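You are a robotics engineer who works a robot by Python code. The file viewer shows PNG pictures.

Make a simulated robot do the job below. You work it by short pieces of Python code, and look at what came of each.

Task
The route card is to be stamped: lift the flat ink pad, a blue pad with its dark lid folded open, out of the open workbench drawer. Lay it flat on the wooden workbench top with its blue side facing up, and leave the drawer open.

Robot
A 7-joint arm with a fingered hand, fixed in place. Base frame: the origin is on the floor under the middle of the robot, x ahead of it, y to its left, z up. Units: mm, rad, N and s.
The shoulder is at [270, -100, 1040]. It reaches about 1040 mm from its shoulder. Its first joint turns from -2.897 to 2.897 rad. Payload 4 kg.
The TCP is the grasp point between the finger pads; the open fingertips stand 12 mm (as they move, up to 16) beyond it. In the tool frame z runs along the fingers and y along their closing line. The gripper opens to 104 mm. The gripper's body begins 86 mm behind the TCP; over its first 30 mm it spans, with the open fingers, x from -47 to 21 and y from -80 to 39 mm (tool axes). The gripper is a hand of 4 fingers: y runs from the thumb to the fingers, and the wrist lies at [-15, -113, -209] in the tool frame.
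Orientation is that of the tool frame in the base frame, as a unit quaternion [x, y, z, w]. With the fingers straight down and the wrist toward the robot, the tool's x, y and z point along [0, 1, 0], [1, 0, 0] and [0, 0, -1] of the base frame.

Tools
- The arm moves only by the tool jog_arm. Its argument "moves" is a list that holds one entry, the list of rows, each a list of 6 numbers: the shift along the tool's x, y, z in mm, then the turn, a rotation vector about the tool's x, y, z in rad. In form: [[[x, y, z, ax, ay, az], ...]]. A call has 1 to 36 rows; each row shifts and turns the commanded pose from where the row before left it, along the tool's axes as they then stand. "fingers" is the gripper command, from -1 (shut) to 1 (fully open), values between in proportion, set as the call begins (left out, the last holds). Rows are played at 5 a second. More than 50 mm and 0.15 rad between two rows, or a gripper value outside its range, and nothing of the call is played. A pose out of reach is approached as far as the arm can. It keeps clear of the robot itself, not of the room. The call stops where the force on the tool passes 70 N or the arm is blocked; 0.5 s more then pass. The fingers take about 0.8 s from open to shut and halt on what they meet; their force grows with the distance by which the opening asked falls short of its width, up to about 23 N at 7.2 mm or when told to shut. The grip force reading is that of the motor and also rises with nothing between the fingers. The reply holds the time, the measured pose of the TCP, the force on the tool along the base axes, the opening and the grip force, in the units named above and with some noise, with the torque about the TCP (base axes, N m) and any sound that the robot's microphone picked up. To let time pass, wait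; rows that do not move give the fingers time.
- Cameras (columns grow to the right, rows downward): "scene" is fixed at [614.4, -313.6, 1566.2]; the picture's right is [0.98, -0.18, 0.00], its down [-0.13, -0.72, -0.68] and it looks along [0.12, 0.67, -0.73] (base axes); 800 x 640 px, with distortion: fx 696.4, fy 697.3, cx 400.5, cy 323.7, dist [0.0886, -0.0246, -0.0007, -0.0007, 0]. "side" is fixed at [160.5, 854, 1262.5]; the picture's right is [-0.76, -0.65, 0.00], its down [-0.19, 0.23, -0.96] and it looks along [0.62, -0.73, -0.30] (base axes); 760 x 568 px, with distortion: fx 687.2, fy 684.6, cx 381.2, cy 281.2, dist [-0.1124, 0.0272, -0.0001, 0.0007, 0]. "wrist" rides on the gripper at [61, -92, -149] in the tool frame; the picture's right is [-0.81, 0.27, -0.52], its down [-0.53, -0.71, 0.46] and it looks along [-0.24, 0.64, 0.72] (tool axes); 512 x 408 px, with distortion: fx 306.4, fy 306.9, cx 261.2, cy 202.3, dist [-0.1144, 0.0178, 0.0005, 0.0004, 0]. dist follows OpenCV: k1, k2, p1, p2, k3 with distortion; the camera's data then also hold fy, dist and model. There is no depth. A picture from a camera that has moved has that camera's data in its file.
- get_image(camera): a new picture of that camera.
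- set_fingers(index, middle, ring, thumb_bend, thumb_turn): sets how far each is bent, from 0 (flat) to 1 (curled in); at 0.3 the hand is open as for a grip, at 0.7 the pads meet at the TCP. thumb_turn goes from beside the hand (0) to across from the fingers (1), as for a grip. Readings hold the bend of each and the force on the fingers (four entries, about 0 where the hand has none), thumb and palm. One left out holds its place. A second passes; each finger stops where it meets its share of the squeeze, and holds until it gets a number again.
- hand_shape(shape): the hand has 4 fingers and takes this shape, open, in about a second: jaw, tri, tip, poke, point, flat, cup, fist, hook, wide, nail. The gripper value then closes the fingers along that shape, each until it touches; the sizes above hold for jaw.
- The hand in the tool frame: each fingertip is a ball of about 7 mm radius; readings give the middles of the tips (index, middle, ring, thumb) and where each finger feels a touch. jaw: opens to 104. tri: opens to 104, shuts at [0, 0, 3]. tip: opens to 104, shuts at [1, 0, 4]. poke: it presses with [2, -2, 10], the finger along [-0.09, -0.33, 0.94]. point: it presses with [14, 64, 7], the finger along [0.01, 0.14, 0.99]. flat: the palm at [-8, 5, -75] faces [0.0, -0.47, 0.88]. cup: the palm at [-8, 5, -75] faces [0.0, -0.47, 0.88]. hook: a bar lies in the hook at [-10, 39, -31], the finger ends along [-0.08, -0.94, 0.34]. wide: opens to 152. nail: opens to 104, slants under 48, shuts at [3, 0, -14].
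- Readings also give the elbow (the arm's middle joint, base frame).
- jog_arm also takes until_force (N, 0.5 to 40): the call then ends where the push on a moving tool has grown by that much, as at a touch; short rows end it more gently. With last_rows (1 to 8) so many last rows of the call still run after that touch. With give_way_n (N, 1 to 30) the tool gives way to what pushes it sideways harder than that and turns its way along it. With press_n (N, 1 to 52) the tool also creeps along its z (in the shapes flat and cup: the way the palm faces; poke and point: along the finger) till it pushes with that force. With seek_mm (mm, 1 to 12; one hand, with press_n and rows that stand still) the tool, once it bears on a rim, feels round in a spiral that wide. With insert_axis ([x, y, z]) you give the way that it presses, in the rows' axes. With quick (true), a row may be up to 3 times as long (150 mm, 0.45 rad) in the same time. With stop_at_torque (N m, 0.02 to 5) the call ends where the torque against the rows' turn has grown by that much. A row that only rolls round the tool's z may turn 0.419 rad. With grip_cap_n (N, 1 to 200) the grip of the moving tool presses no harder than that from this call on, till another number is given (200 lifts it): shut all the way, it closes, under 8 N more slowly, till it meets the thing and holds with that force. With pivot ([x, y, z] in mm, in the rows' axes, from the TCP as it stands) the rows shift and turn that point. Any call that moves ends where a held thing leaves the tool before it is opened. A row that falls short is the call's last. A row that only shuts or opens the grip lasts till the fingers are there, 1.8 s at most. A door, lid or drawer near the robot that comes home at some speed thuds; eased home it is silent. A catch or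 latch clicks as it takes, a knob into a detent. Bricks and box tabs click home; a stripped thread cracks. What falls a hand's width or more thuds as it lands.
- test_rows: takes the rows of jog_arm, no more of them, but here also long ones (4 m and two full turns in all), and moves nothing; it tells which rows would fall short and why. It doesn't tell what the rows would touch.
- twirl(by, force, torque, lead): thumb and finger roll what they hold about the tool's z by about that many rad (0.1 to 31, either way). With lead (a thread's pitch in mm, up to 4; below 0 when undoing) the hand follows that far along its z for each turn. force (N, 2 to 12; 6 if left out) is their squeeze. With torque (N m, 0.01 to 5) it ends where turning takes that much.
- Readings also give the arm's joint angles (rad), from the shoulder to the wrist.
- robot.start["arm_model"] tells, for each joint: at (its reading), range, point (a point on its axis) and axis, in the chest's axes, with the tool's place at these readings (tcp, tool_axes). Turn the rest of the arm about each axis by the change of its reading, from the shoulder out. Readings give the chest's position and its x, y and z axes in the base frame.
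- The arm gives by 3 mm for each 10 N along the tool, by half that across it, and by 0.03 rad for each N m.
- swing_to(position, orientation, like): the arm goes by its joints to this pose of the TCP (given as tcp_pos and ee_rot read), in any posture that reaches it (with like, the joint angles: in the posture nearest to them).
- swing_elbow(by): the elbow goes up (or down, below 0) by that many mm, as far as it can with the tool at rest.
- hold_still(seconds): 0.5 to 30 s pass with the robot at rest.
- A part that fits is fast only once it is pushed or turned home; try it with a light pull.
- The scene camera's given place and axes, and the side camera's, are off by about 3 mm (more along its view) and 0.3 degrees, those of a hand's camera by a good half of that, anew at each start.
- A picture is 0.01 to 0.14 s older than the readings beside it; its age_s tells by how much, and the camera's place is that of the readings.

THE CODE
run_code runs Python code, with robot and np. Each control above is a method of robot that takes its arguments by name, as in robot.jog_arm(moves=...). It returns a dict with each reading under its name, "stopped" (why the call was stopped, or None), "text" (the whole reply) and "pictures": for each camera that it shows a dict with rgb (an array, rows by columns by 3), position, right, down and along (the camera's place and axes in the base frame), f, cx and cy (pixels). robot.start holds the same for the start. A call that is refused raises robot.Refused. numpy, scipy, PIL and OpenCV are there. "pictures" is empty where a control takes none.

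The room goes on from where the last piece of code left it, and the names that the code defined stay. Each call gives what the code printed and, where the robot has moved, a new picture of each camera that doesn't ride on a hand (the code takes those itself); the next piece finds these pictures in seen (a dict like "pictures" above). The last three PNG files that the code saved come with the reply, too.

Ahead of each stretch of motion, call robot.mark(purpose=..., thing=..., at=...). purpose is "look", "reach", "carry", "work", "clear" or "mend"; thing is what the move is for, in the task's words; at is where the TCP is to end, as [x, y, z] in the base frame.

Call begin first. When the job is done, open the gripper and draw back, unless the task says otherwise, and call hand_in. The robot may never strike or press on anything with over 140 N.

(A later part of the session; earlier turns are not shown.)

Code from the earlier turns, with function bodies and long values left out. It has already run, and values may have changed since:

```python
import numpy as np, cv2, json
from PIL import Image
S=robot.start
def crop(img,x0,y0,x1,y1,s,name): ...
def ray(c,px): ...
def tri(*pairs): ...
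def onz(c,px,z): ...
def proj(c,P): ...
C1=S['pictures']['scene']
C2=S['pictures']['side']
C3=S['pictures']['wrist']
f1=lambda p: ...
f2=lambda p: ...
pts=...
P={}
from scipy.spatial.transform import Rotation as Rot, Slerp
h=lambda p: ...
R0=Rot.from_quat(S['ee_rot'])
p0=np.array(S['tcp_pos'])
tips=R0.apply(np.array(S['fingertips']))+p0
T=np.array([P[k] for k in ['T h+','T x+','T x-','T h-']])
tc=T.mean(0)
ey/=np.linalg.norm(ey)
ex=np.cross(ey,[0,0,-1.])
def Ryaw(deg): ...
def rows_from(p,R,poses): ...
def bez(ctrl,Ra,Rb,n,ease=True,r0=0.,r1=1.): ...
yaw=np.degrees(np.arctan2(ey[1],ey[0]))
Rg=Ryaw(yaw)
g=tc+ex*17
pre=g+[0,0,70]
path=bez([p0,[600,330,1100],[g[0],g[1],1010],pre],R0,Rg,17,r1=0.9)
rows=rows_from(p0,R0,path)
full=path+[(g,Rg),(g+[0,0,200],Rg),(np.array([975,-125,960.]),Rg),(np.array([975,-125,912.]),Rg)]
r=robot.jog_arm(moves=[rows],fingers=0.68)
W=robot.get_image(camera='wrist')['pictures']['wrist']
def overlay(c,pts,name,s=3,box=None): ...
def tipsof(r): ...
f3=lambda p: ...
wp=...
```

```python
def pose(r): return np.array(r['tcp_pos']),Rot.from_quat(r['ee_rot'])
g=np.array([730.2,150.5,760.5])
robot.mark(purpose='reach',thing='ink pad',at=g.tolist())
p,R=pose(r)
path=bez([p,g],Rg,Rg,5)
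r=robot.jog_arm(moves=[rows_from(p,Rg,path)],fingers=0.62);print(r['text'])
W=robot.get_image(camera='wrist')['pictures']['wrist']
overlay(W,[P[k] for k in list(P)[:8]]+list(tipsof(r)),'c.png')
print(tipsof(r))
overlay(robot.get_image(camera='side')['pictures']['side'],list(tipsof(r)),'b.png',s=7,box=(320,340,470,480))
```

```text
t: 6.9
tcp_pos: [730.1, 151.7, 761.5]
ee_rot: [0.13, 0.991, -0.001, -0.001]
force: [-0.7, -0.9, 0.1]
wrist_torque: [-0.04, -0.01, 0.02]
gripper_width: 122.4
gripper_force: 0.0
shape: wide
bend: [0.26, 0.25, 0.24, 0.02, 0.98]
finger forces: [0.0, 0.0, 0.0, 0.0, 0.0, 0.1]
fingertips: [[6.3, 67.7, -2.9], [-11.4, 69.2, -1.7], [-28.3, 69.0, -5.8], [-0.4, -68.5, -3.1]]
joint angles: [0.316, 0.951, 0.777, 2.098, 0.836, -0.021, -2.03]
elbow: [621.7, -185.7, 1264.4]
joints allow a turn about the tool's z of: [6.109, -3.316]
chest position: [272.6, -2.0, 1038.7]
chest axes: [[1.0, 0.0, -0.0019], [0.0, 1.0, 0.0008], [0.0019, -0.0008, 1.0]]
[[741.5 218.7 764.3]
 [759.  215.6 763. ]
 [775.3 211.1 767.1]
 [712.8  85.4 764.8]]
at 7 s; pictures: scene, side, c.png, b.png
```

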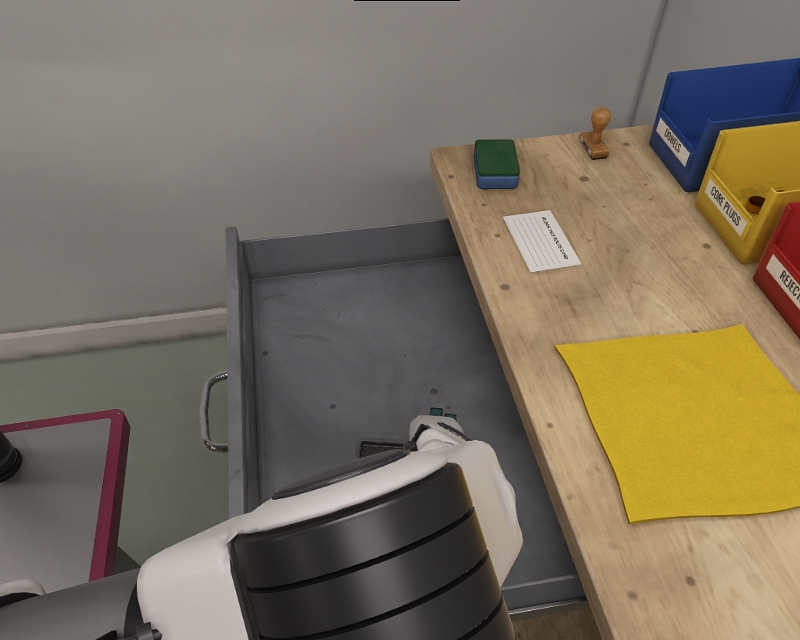

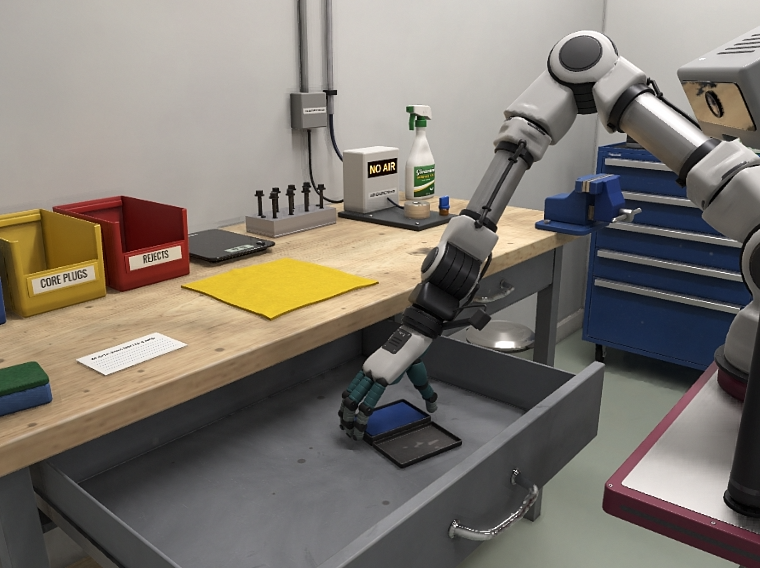

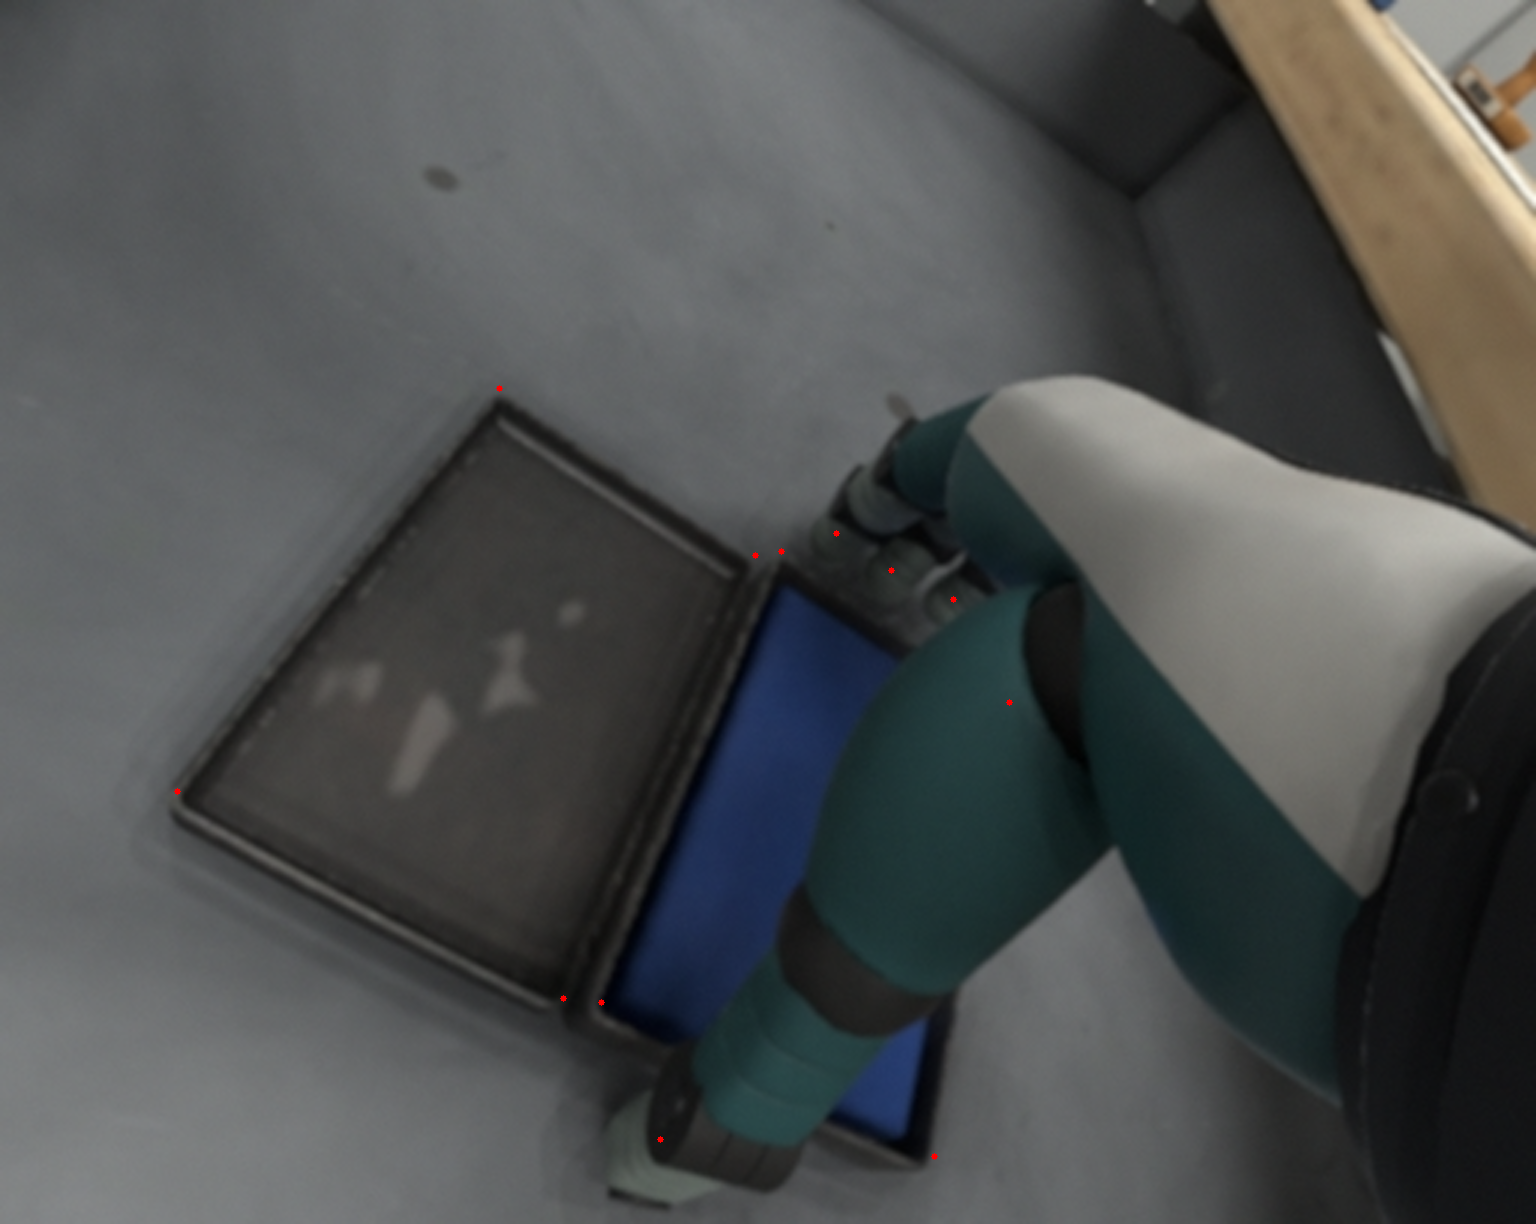

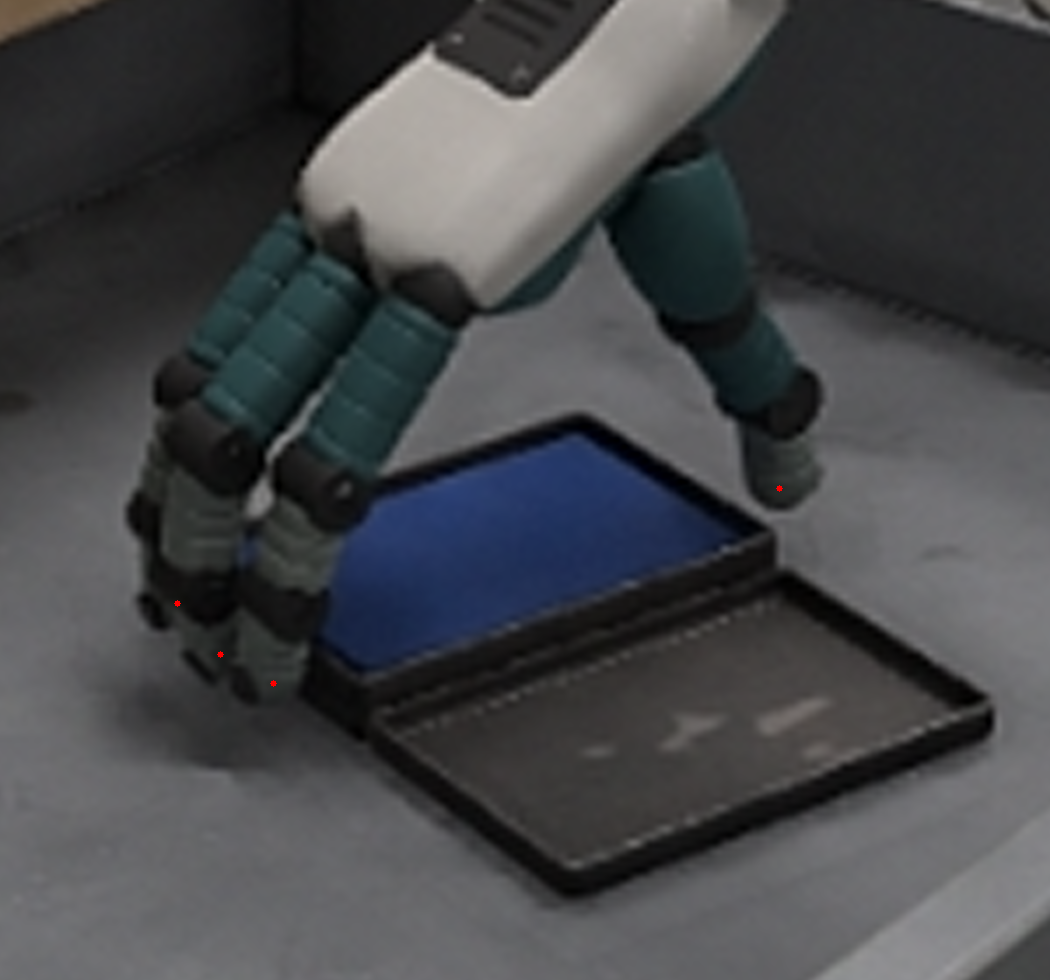

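```python
robot.mark(purpose='reach',thing='ink pad',at=[729.8,150.3,759.5])
r=robot.jog_arm(moves=[[[0,-1.5,2,0,0,0],[0,0,0,0,0,0],[0,0,0,0,0,0],[0,0,0,0,0,0]]],fingers=-1,grip_cap_n=16);print(r['text'])
W=robot.get_image(camera='wrist')['pictures']['wrist'];Wg=W;rg=r
overlay(W,[P[k] for k in list(P)[:8]]+list(tipsof(r)),'c.png')
print(tipsof(r))
overlay(robot.get_image(camera='side')['pictures']['side'],list(tipsof(r)),'b.png',s=7,box=(320,340,470,480))
```

```text
t: 8.2
tcp_pos: [730.6, 149.7, 758.3]
ee_rot: [0.13, 0.991, -0.001, -0.001]
force: [0.6, 1.1, 1.6]
mean force: [-0.14, -0.23, 1.0]
wrist_torque: [-0.06, 0.07, 0.02]
gripper_width: 108.9
gripper_force: 16.0
shape: wide
bend: [0.29, 0.29, 0.3, 0.38, 0.97]
finger forces: [8.7, 4.7, 3.0, 0.0, 16.8, 0.0]
fingertips: [[5.3, 60.9, 0.0], [-11.2, 60.0, 3.1], [-27.4, 59.6, -0.7], [2.0, -60.3, 1.2]]
touch: [[6.4, 56.4, -2.7], [-11.0, 55.2, 3.8], [-28.2, 55.1, 0.0], [1.3, -54.4, -2.8]]
joint angles: [0.321, 0.958, 0.78, 2.1, 0.831, -0.024, -2.032]
elbow: [622.9, -190.9, 1262.7]
joints allow a turn about the tool's z of: [6.109, -3.142]
chest position: [272.5, -2.0, 1038.7]
chest axes: [[1.0, 0.0, -0.0018], [0.0, 1.0, 0.0008], [0.0018, -0.0008, 1.0]]
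[[741.2 209.9 758.2]
 [756.9 204.8 755. ]
 [772.4 200.2 758.8]
 [713.1  92.  757.2]]
at 8 s; pictures: scene, side, c.png, b.png
```

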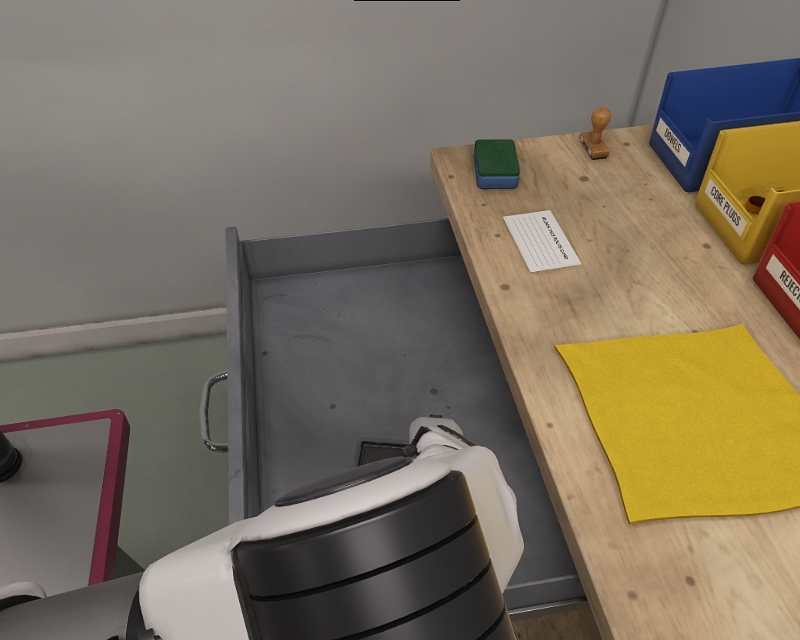

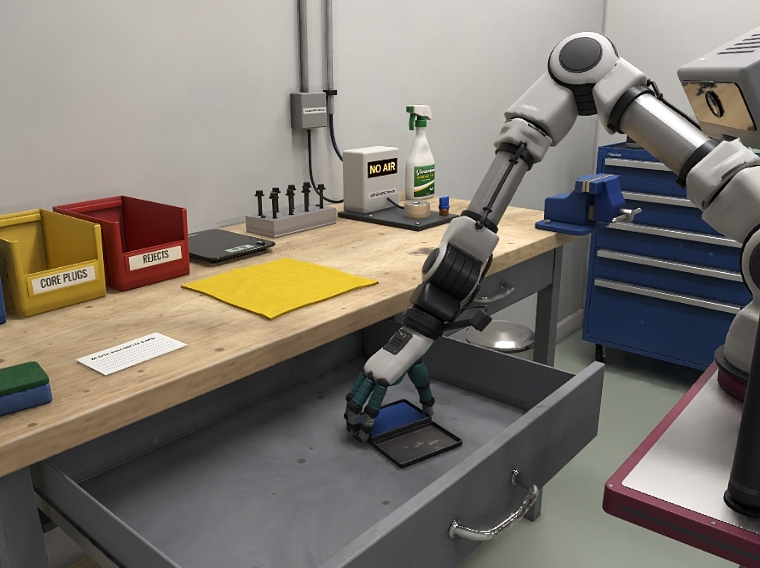

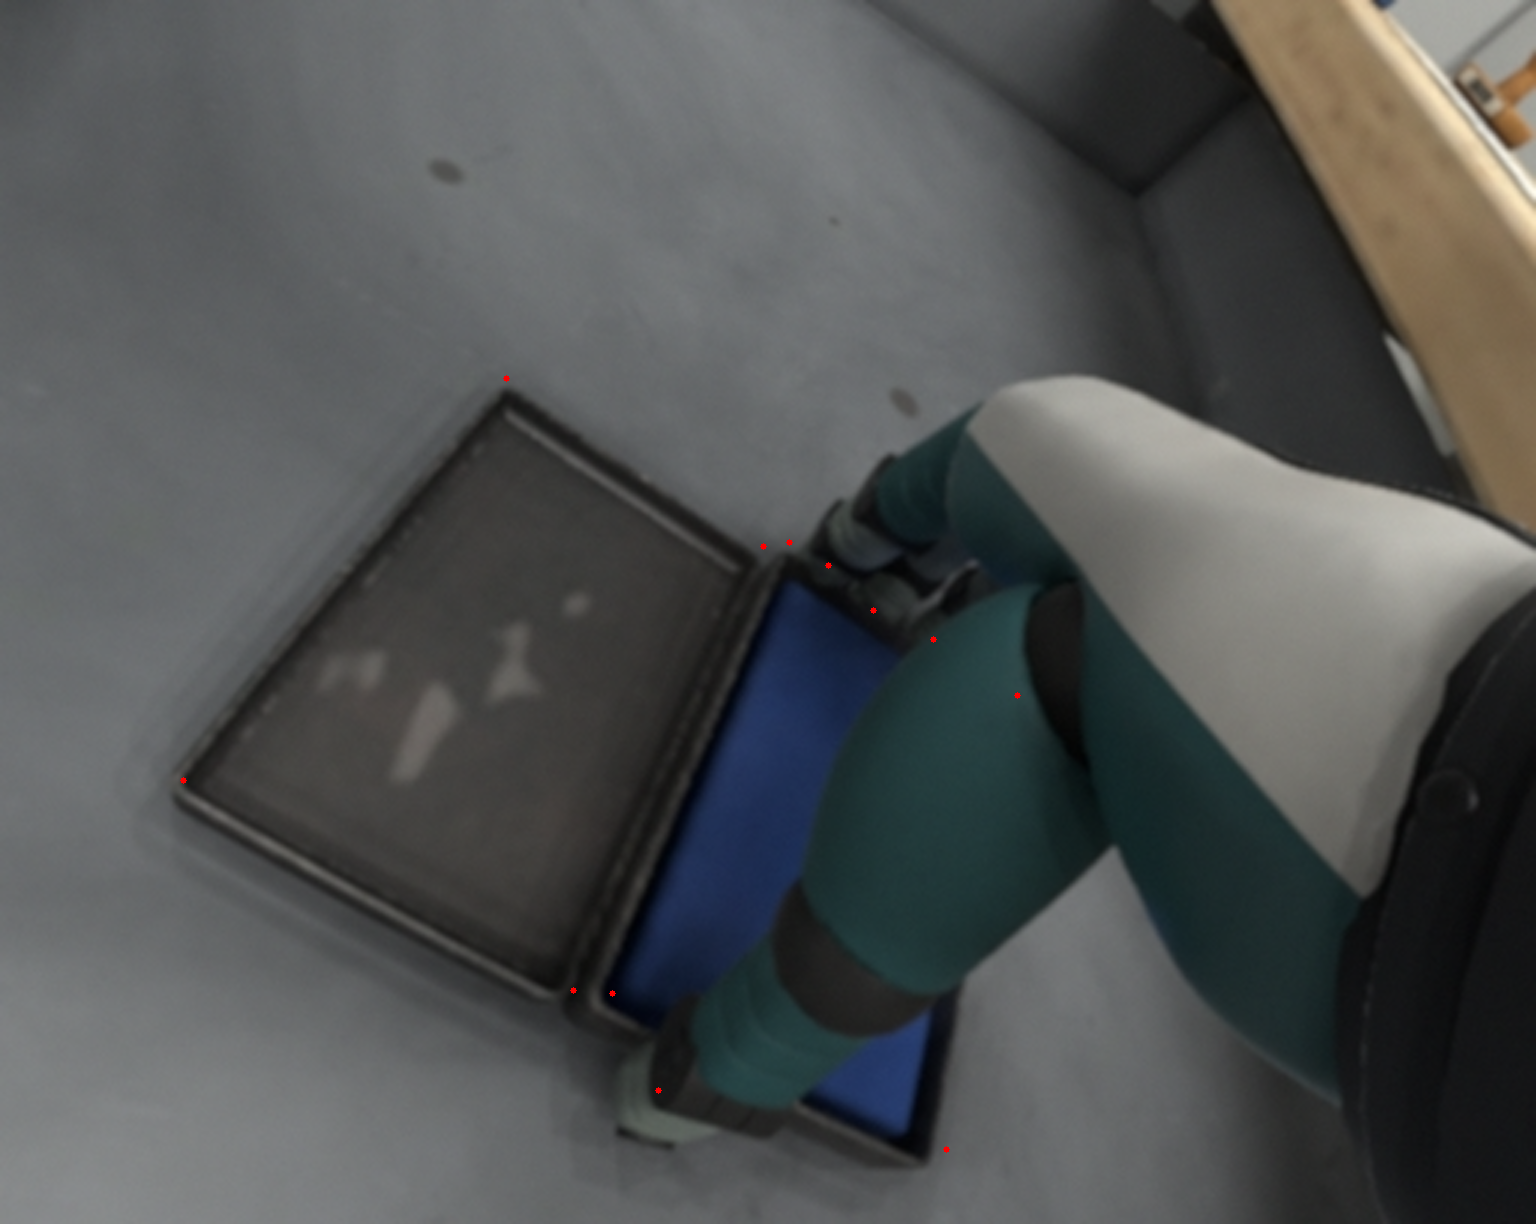

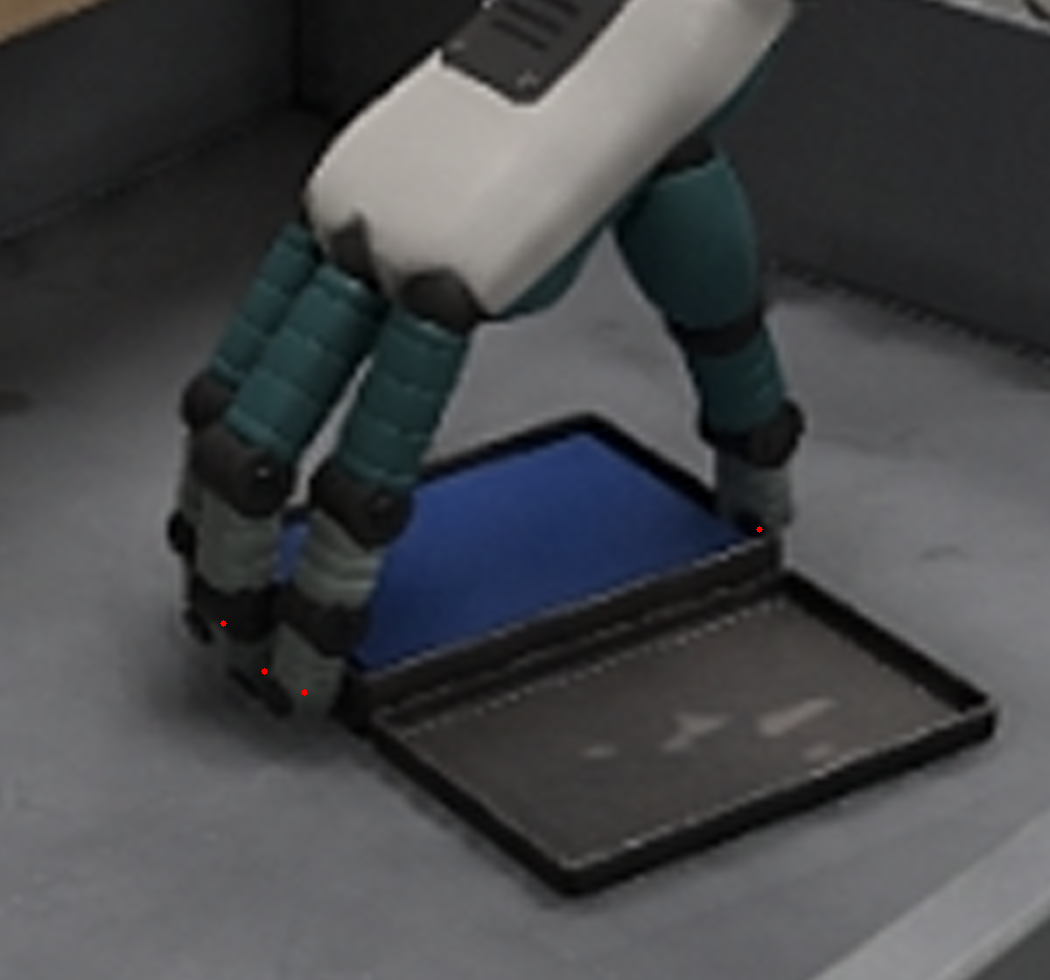

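```python
place=np.array([985.,-130.,911.])
robot.mark(purpose='carry',thing='ink pad',at=place.tolist())
r=robot.jog_arm(moves=[[[0,0,-d,0,0,0] for d in (4,9,14,14,9)]]);print(r['text'])
W=robot.get_image(camera='wrist')['pictures']['wrist']
dp=np.array(r['tcp_pos'])-np.array(rg['tcp_pos'])
overlay(W,[P[k]+dp for k in list(P)[:8]]+list(tipsof(r)),'c.png')
overlay(robot.get_image(camera='side')['pictures']['side'],[P[k]+dp for k in list(P)[:8]],'b.png',s=7,box=(320,320,480,480))
```

```text
t: 9.6
tcp_pos: [729.3, 149.7, 809.9]
ee_rot: [0.129, 0.992, -0.001, -0.001]
force: [-0.2, 0.1, -1.7]
wrist_torque: [0.0, 0.0, 0.04]
gripper_width: 99.9
gripper_force: 16.3
shape: wide
bend: [0.29, 0.29, 0.29, 0.36, 0.97]
finger forces: [9.3, 5.8, 3.4, 0.1, 18.2, 0.1]
fingertips: [[6.3, 61.5, 1.1], [-11.6, 60.3, 2.9], [-27.2, 59.9, -0.1], [0.0, -59.3, 1.2]]
touch: [[5.9, 56.1, -3.0], [-11.3, 55.8, 3.3], [-27.0, 56.0, -2.5], [0.1, -53.9, -1.0]]
joint angles: [0.276, 0.792, 0.721, 2.115, 0.909, 0.101, -2.005]
elbow: [586.0, -162.3, 1315.2]
joints allow a turn about the tool's z of: [6.283, -3.142]
chest position: [272.5, -1.9, 1038.7]
chest axes: [[1.0, 0.0, -0.0018], [0.0, 1.0, 0.0006], [0.0018, -0.0006, 1.0]]
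at 10 s; pictures: scene, side, c.png, b.png
```

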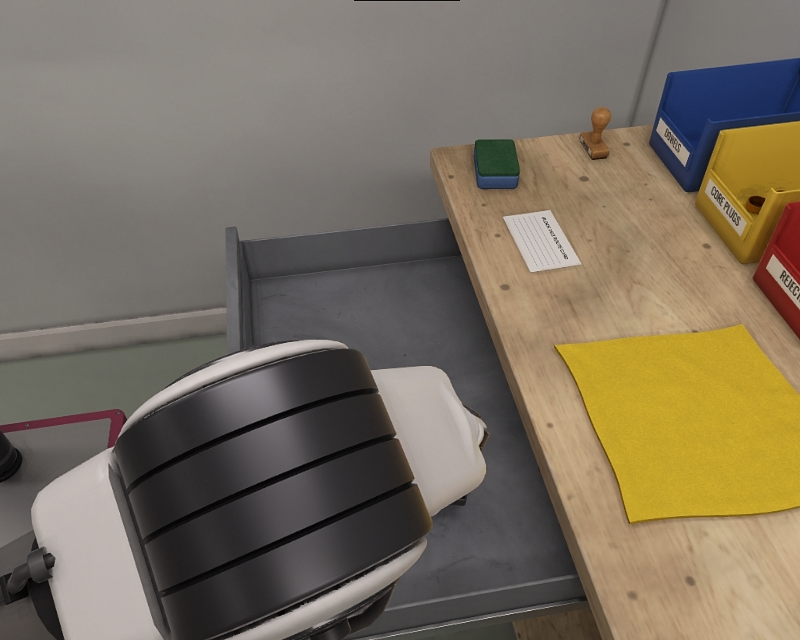

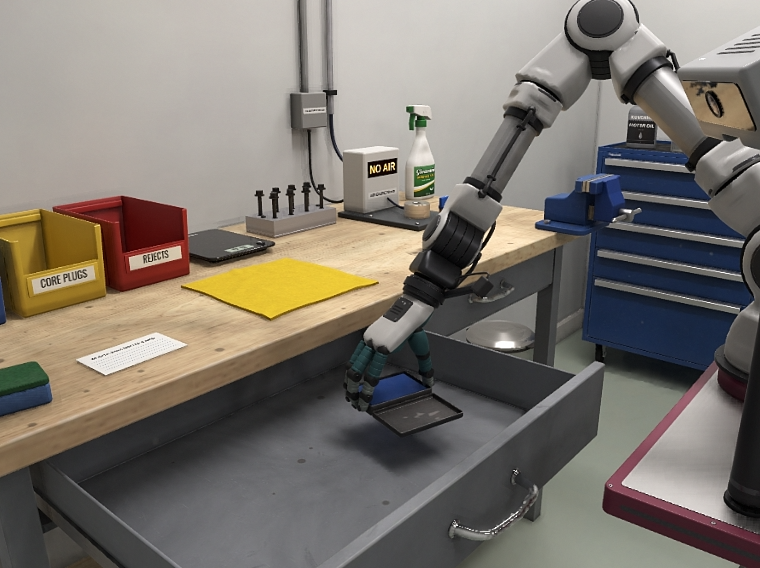

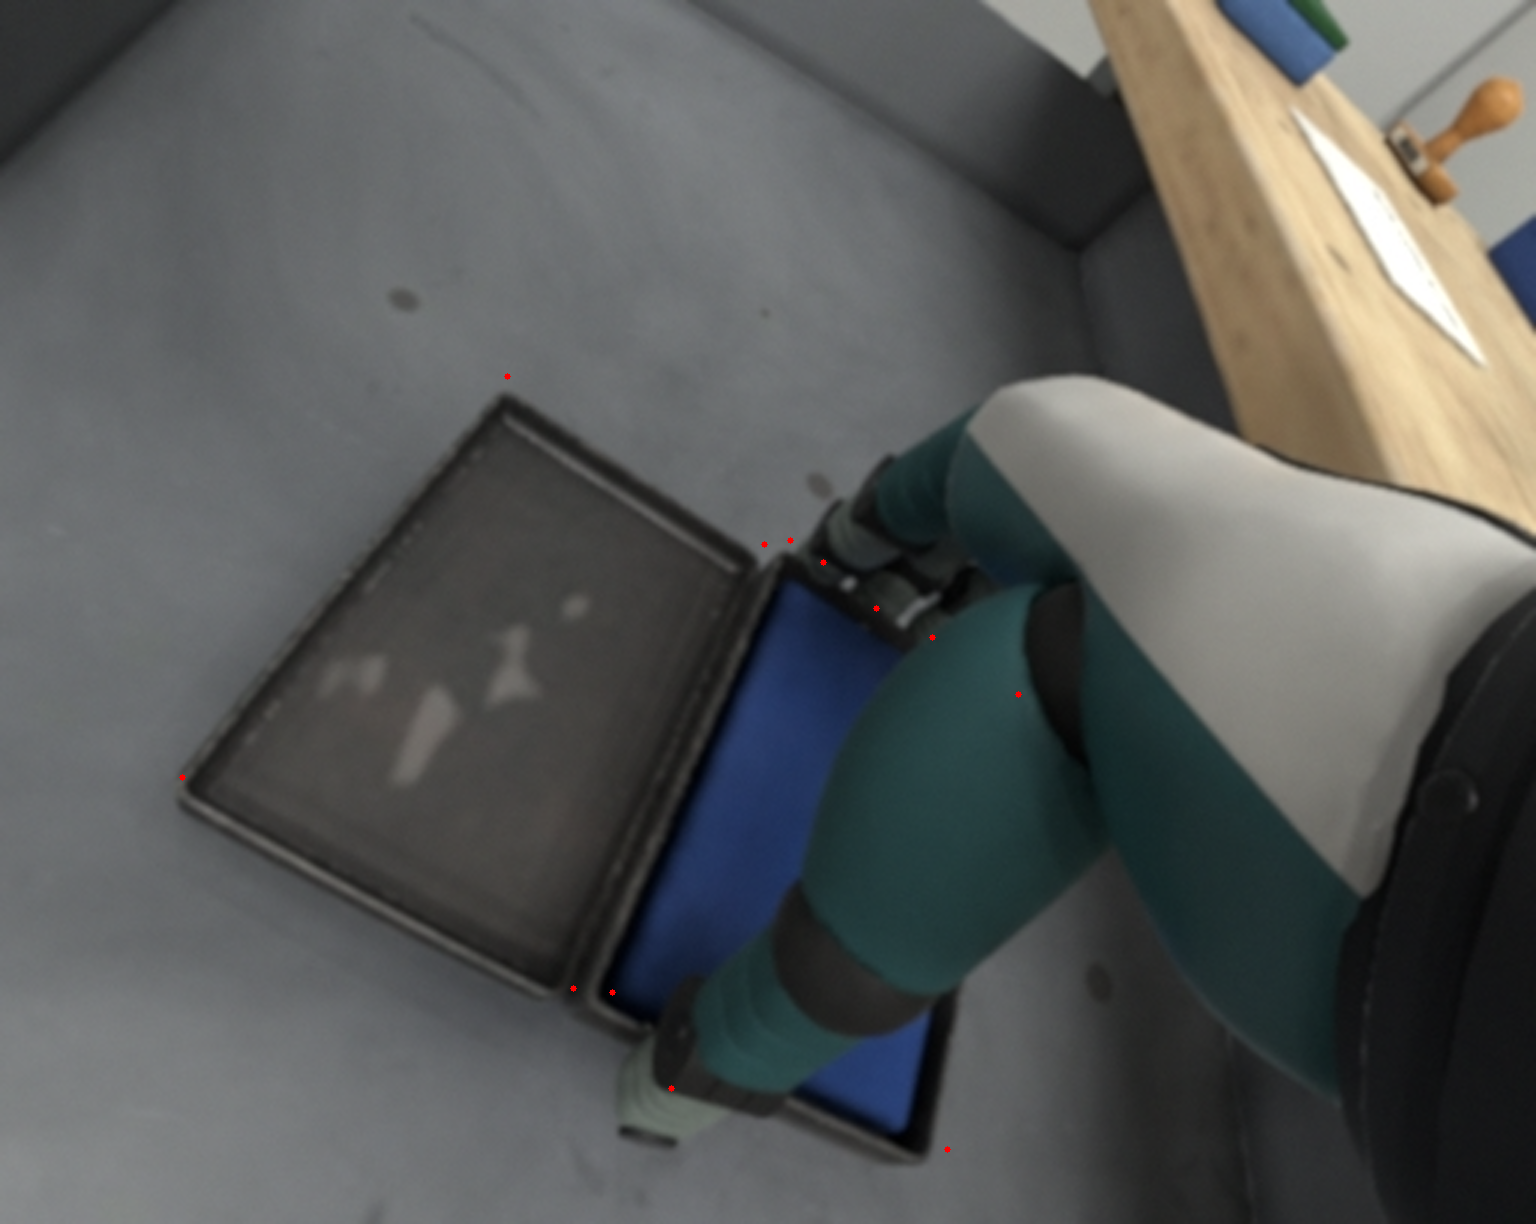

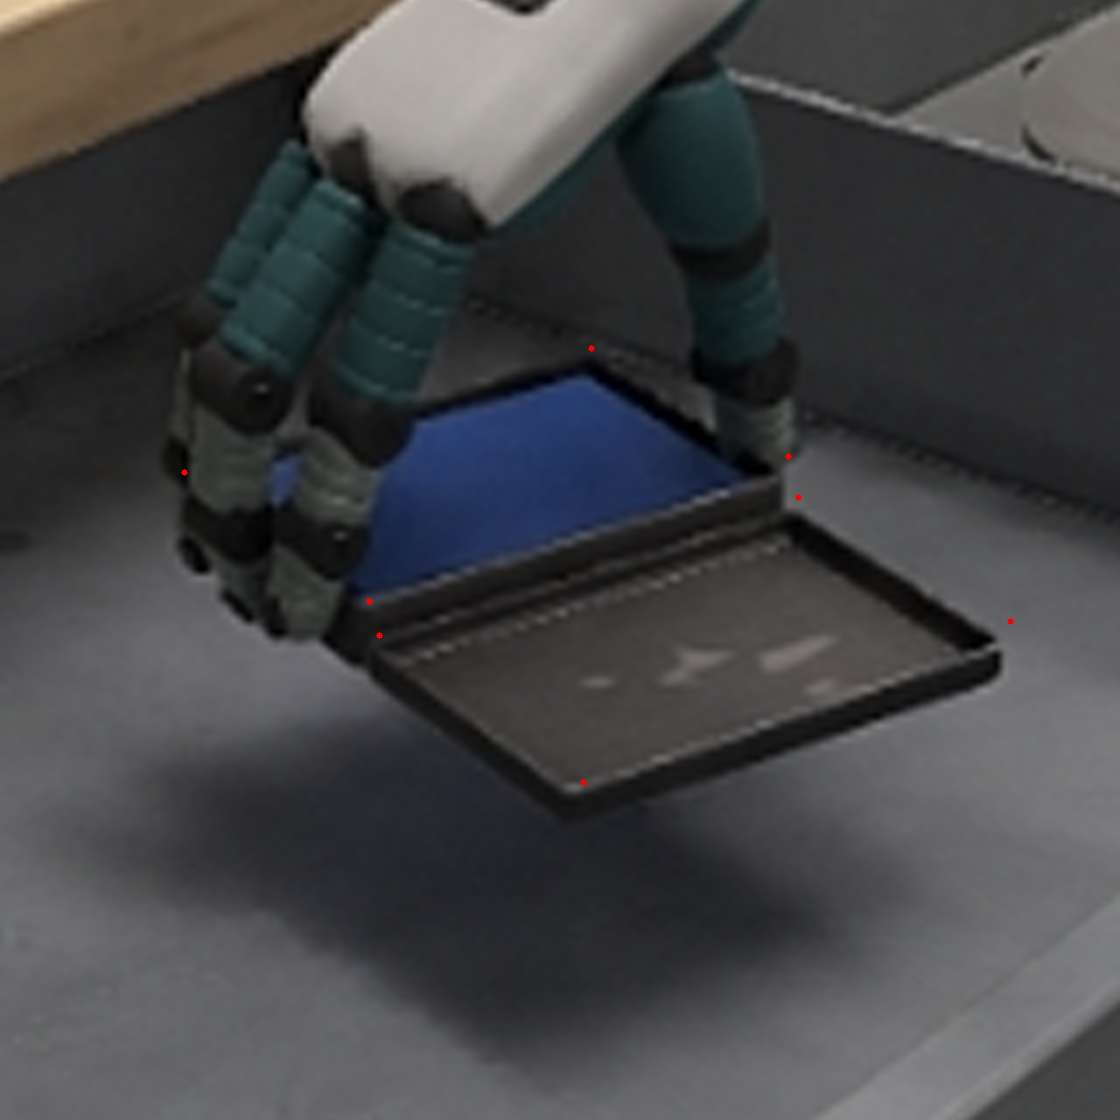

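```python
place=np.array([1000.,-135.,911.])
p,R=pose(r)
above=place+[0,0,17]
path=bez([p,[p[0]-5,p[1],985],[p[0],p[1]-40,1030],[place[0],place[1],1020],above],Rg,Rg,17)
for q,_ in path: print(q,'pad +x end',round(q[0]+64),'pad bottom',round(q[2]-10))
rows=rows_from(p,Rg,path);print(np.linalg.norm(np.array(rows)[:,:3],axis=1))
t=robot.test_rows(moves=[rows+[[0,0,20,0,0,0]]])['text'];print(t)
print('cloth edge',[onz(C1,px,904) for px in [(630,522),(715,517),(799,512)]])
assert 'every row is in reach' in t
assert all(q[2]-10>935 for q,_ in path if 835<q[0]+64 and q[0]<960)
robot.mark(purpose='carry',thing='ink pad',at=place.tolist())
r=robot.jog_arm(moves=[rows]);print(r['text'])
W=robot.get_image(camera='wrist')['pictures']['wrist']
dp=np.array(r['tcp_pos'])-np.array(rg['tcp_pos'])
overlay(W,[P[k]+dp for k in list(P)[:8]]+list(tipsof(r)),'c.png')
overlay(robot.get_image(camera='side')['pictures']['side'],[P[k]+dp for k in list(P)[:8]],'b.png',s=7,box=(320,180,480,310))
```

```text
[728.8 149.5 827.4] pad +x end 793 pad bottom 817
[728.5 148.6 850.4] pad +x end 793 pad bottom 840
[729.1 146.  878. ] pad +x end 793 pad bottom 868
[732.2 139.7 909.1] pad +x end 796 pad bottom 899
[740.9 126.8 940.5] pad +x end 805 pad bottom 930
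[757.6 105.9 966.8] pad +x end 822 pad bottom 957
[780.9  79.5 984.6] pad +x end 845 pad bottom 975
[807.8  50.8 994.9] pad +x end 872 pad bottom 985
[836.2  21.6 999.8] pad +x end 900 pad bottom 990
[ 864.9   -7.1 1000.7] pad +x end 929 pad bottom 991
[893.2 -34.7 998.2] pad +x end 957 pad bottom 988
[920.1 -60.6 993. ] pad +x end 984 pad bottom 983
[945.  -84.1 985.1] pad +x end 1009 pad bottom 975
[ 966.9 -104.6  974.5] pad +x end 1031 pad bottom 965
[ 984.7 -121.1  961.1] pad +x end 1049 pad bottom 951
[ 996.5 -131.8  944.6] pad +x end 1060 pad bottom 935
[1000. -135.  928.] pad +x end 1064 pad bottom 918
[17.5 23.  27.8 31.8 35.  37.5 39.5 40.6 41.  40.7 39.6 37.7 35.1 31.8
 27.7 22.9 17.3]
every row is in reach
fingertips at the last pose, as now bent (base frame): [[1010.0, -74.0, 907.0], [1026.0, -79.0, 905.0], [1041.0, -84.0, 908.0], [984.0, -193.0, 907.0]]
cloth edge [array([905.8, -15.8, 904. ]), array([992.2, -24.5, 904. ]), array([1077.3,  -32.7,  904. ])]
t: 10.7
tcp_pos: [729.7, 148.6, 850.4]
ee_rot: [0.13, 0.991, -0.001, -0.001]
force: [-0.4, 0.1, 1.0]
wrist_torque: [-0.01, -0.01, 0.01]
gripper_width: 61.8
gripper_force: 0.0
shape: wide
bend: [0.42, 0.45, 0.37, 0.48, 1.0]
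finger forces: [0.0, 0.0, 0.1, 0.0, 0.0, 0.1]
fingertips: [[6.1, 43.1, 4.2], [-10.4, 38.8, 3.7], [-28.7, 50.9, -0.1], [0.1, -32.6, 3.3]]
joint angles: [0.222, 0.658, 0.648, 2.117, 0.925, 0.218, -1.943]
elbow: [555.0, -139.3, 1354.1]
joints allow a turn about the tool's z of: [6.283, -3.142]
chest position: [272.5, -1.9, 1038.7]
chest axes: [[1.0, 0.0, -0.0018], [0.0, 1.0, 0.0006], [0.0018, -0.0006, 1.0]]
stopped in row 4: the held thing left the tool; the commanded pose is now the measured one
at 13 s; pictures: scene, side, c.png, b.png
```

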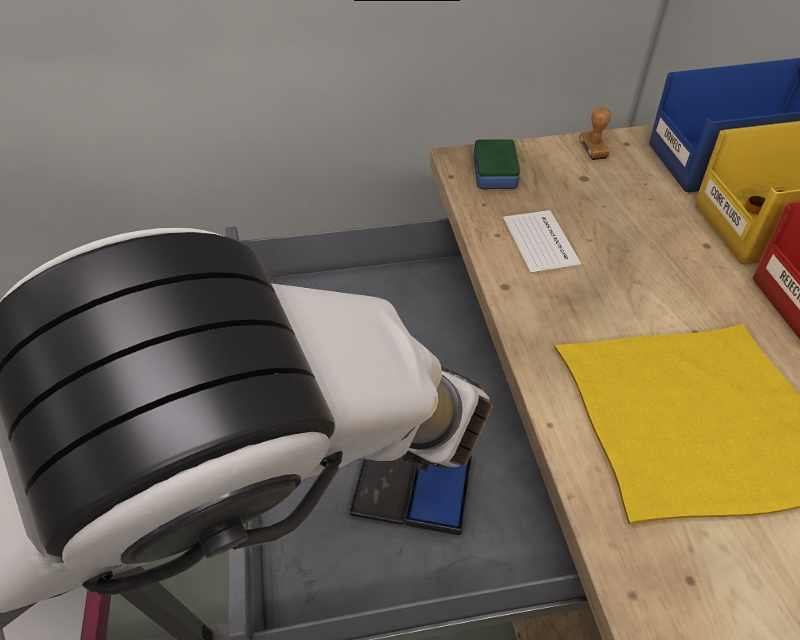

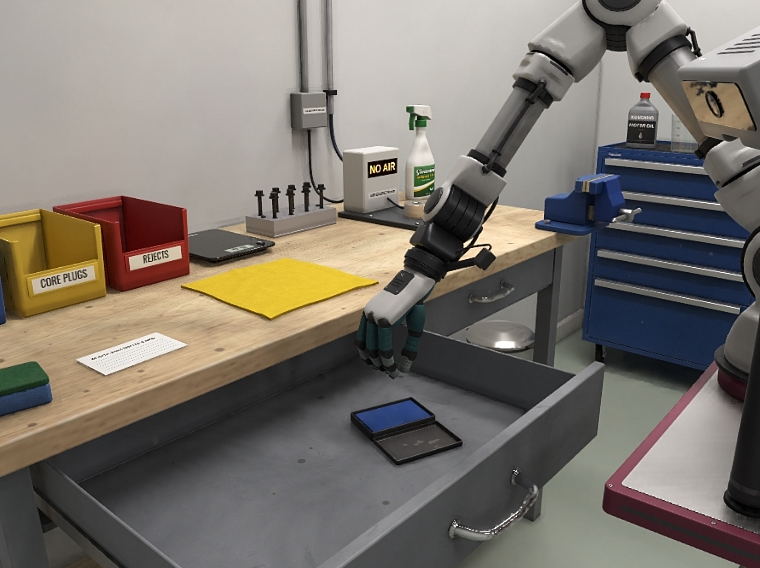

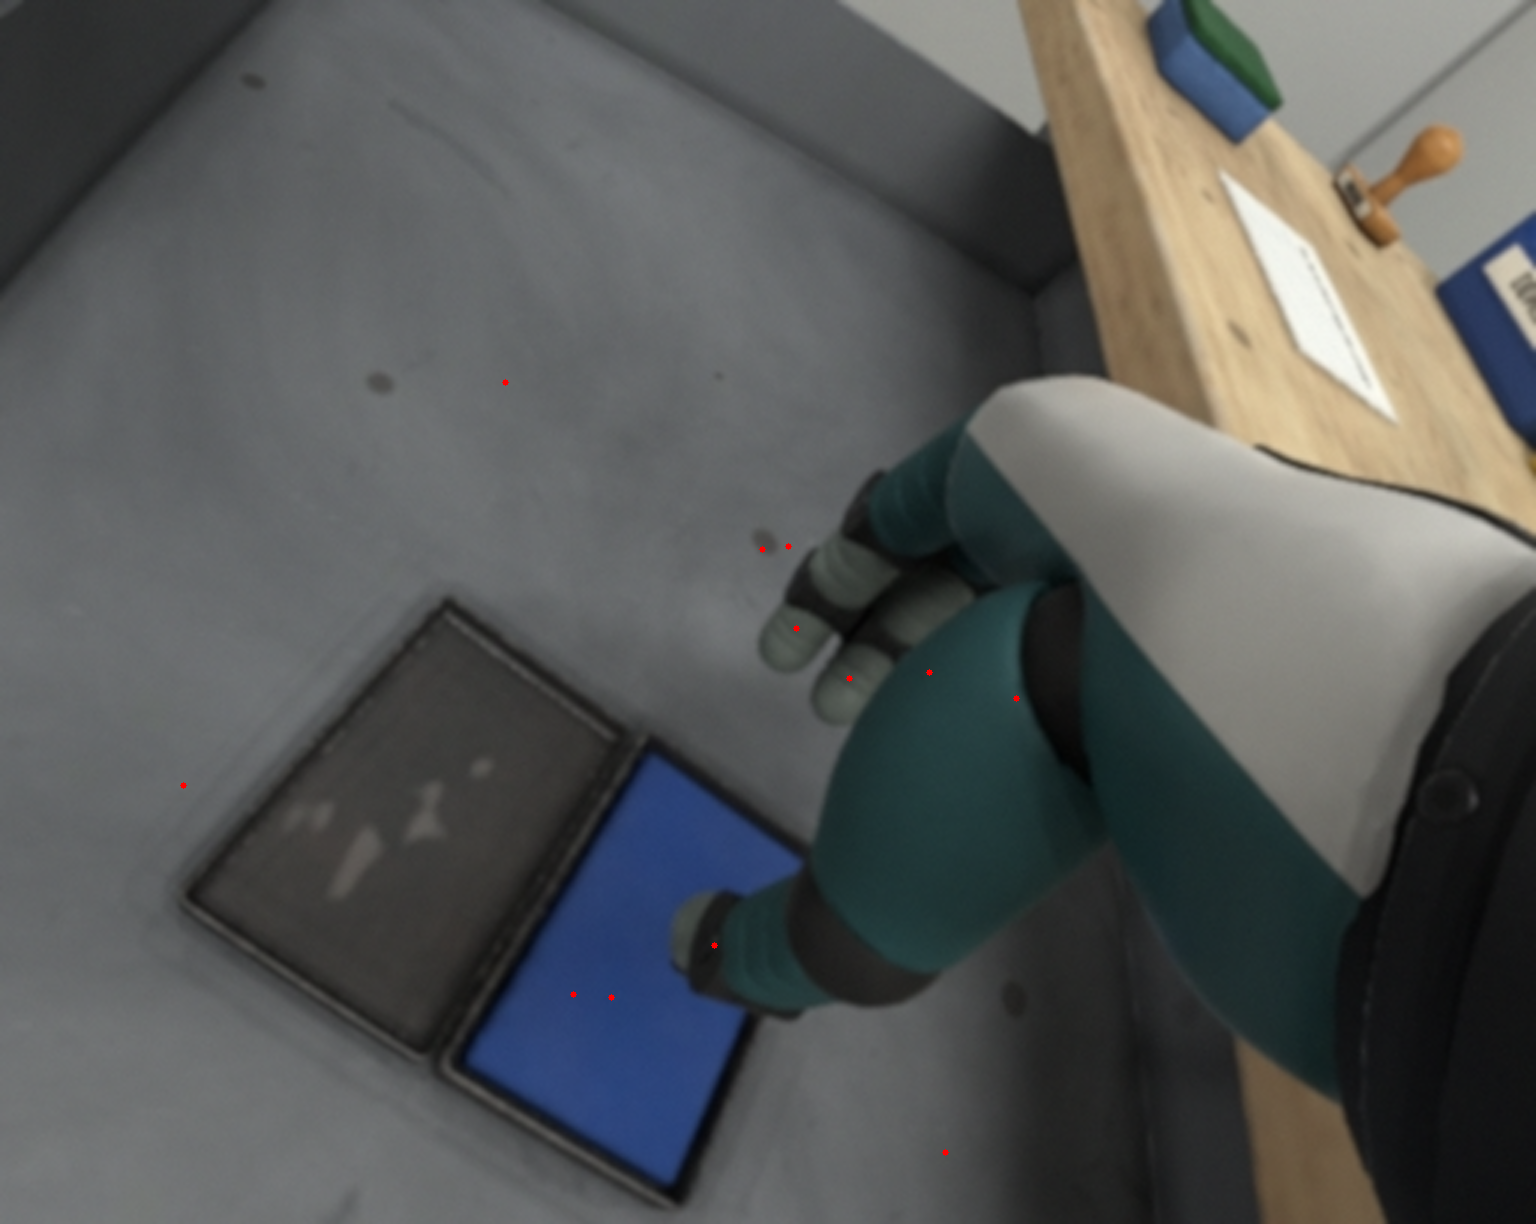

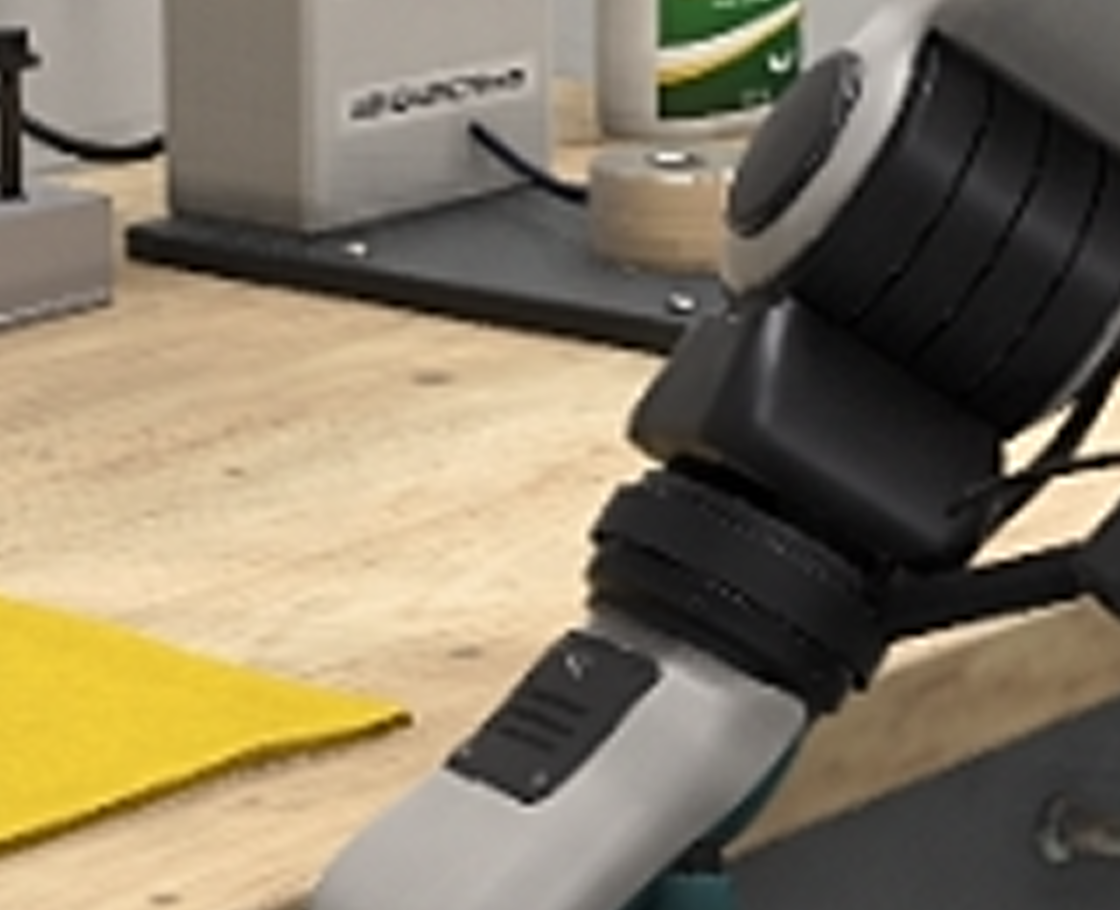

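```python
import os,glob
print(sorted(glob.glob('**/*',recursive=True))[:60])
W=robot.get_image(camera='wrist')['pictures']['wrist'];Sd=robot.get_image(camera='side')['pictures']['side'];Sc=robot.get_image(camera='scene')['pictures']['scene']
crop(Sd['rgb'],335,385,475,480,7,'b.png')
Image.fromarray(W['rgb']).resize((1536,1224),Image.BICUBIC).save('c.png')
ims=[C3['rgb'],Wg['rgb'],W['rgb']]
def gam(a): return (255*(a/255.)**0.6).astype(np.uint8)
Image.fromarray(np.hstack([cv2.resize(gam(i[270:408,185:305]),None,fx=5,fy=5,interpolation=cv2.INTER_CUBIC) for i in ims])).save('a.png')
```

```text
['a.png', 'b.png', 'c.png', 'now.json', 'pics', 'pics/000_scene.json', 'pics/000_scene.png', 'pics/000_side.json', 'pics/000_side.png', 'pics/000_wrist.json', 'pics/000_wrist.png', 'pics/001_scene.json', 'pics/001_scene.png', 'pics/001_side.json', 'pics/001_side.png', 'pics/002_wrist.json', 'pics/002_wrist.png', 'pics/004_scene.json', 'pics/004_scene.png', 'pics/004_side.json', 'pics/004_side.png', 'pics/007_wrist.json', 'pics/007_wrist.png', 'pics/008_scene.json', 'pics/008_scene.png', 'pics/008_side.json', 'pics/008_side.png', 'pics/010_wrist.json', 'pics/010_wrist.png', 'pics/011_side.json', 'pics/011_side.png', 'pics/012_scene.json', 'pics/012_scene.png', 'pics/012_side.json', 'pics/012_side.png', 'pics/014_wrist.json', 'pics/014_wrist.png', 'pics/015_side.json', 'pics/015_side.png', 'pics/016_scene.json', 'pics/016_scene.png', 'pics/016_side.json', 'pics/016_side.png', 'pics/018_wrist.json', 'pics/018_wrist.png', 'pics/019_side.json', 'pics/019_side.png', 'pics/020_scene.json', 'pics/020_scene.png', 'pics/020_side.json', 'pics/020_side.png', 'pics/023_wrist.json', 'pics/023_wrist.png', 'pics/024_side.json', 'pics/024_side.png', 'pics/025_scene.json', 'pics/025_scene.png', 'pics/025_side.json',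 'pics/025_side.png', 'printed.txt']
at 13 s; pictures: b.png, c.png, a.png
```

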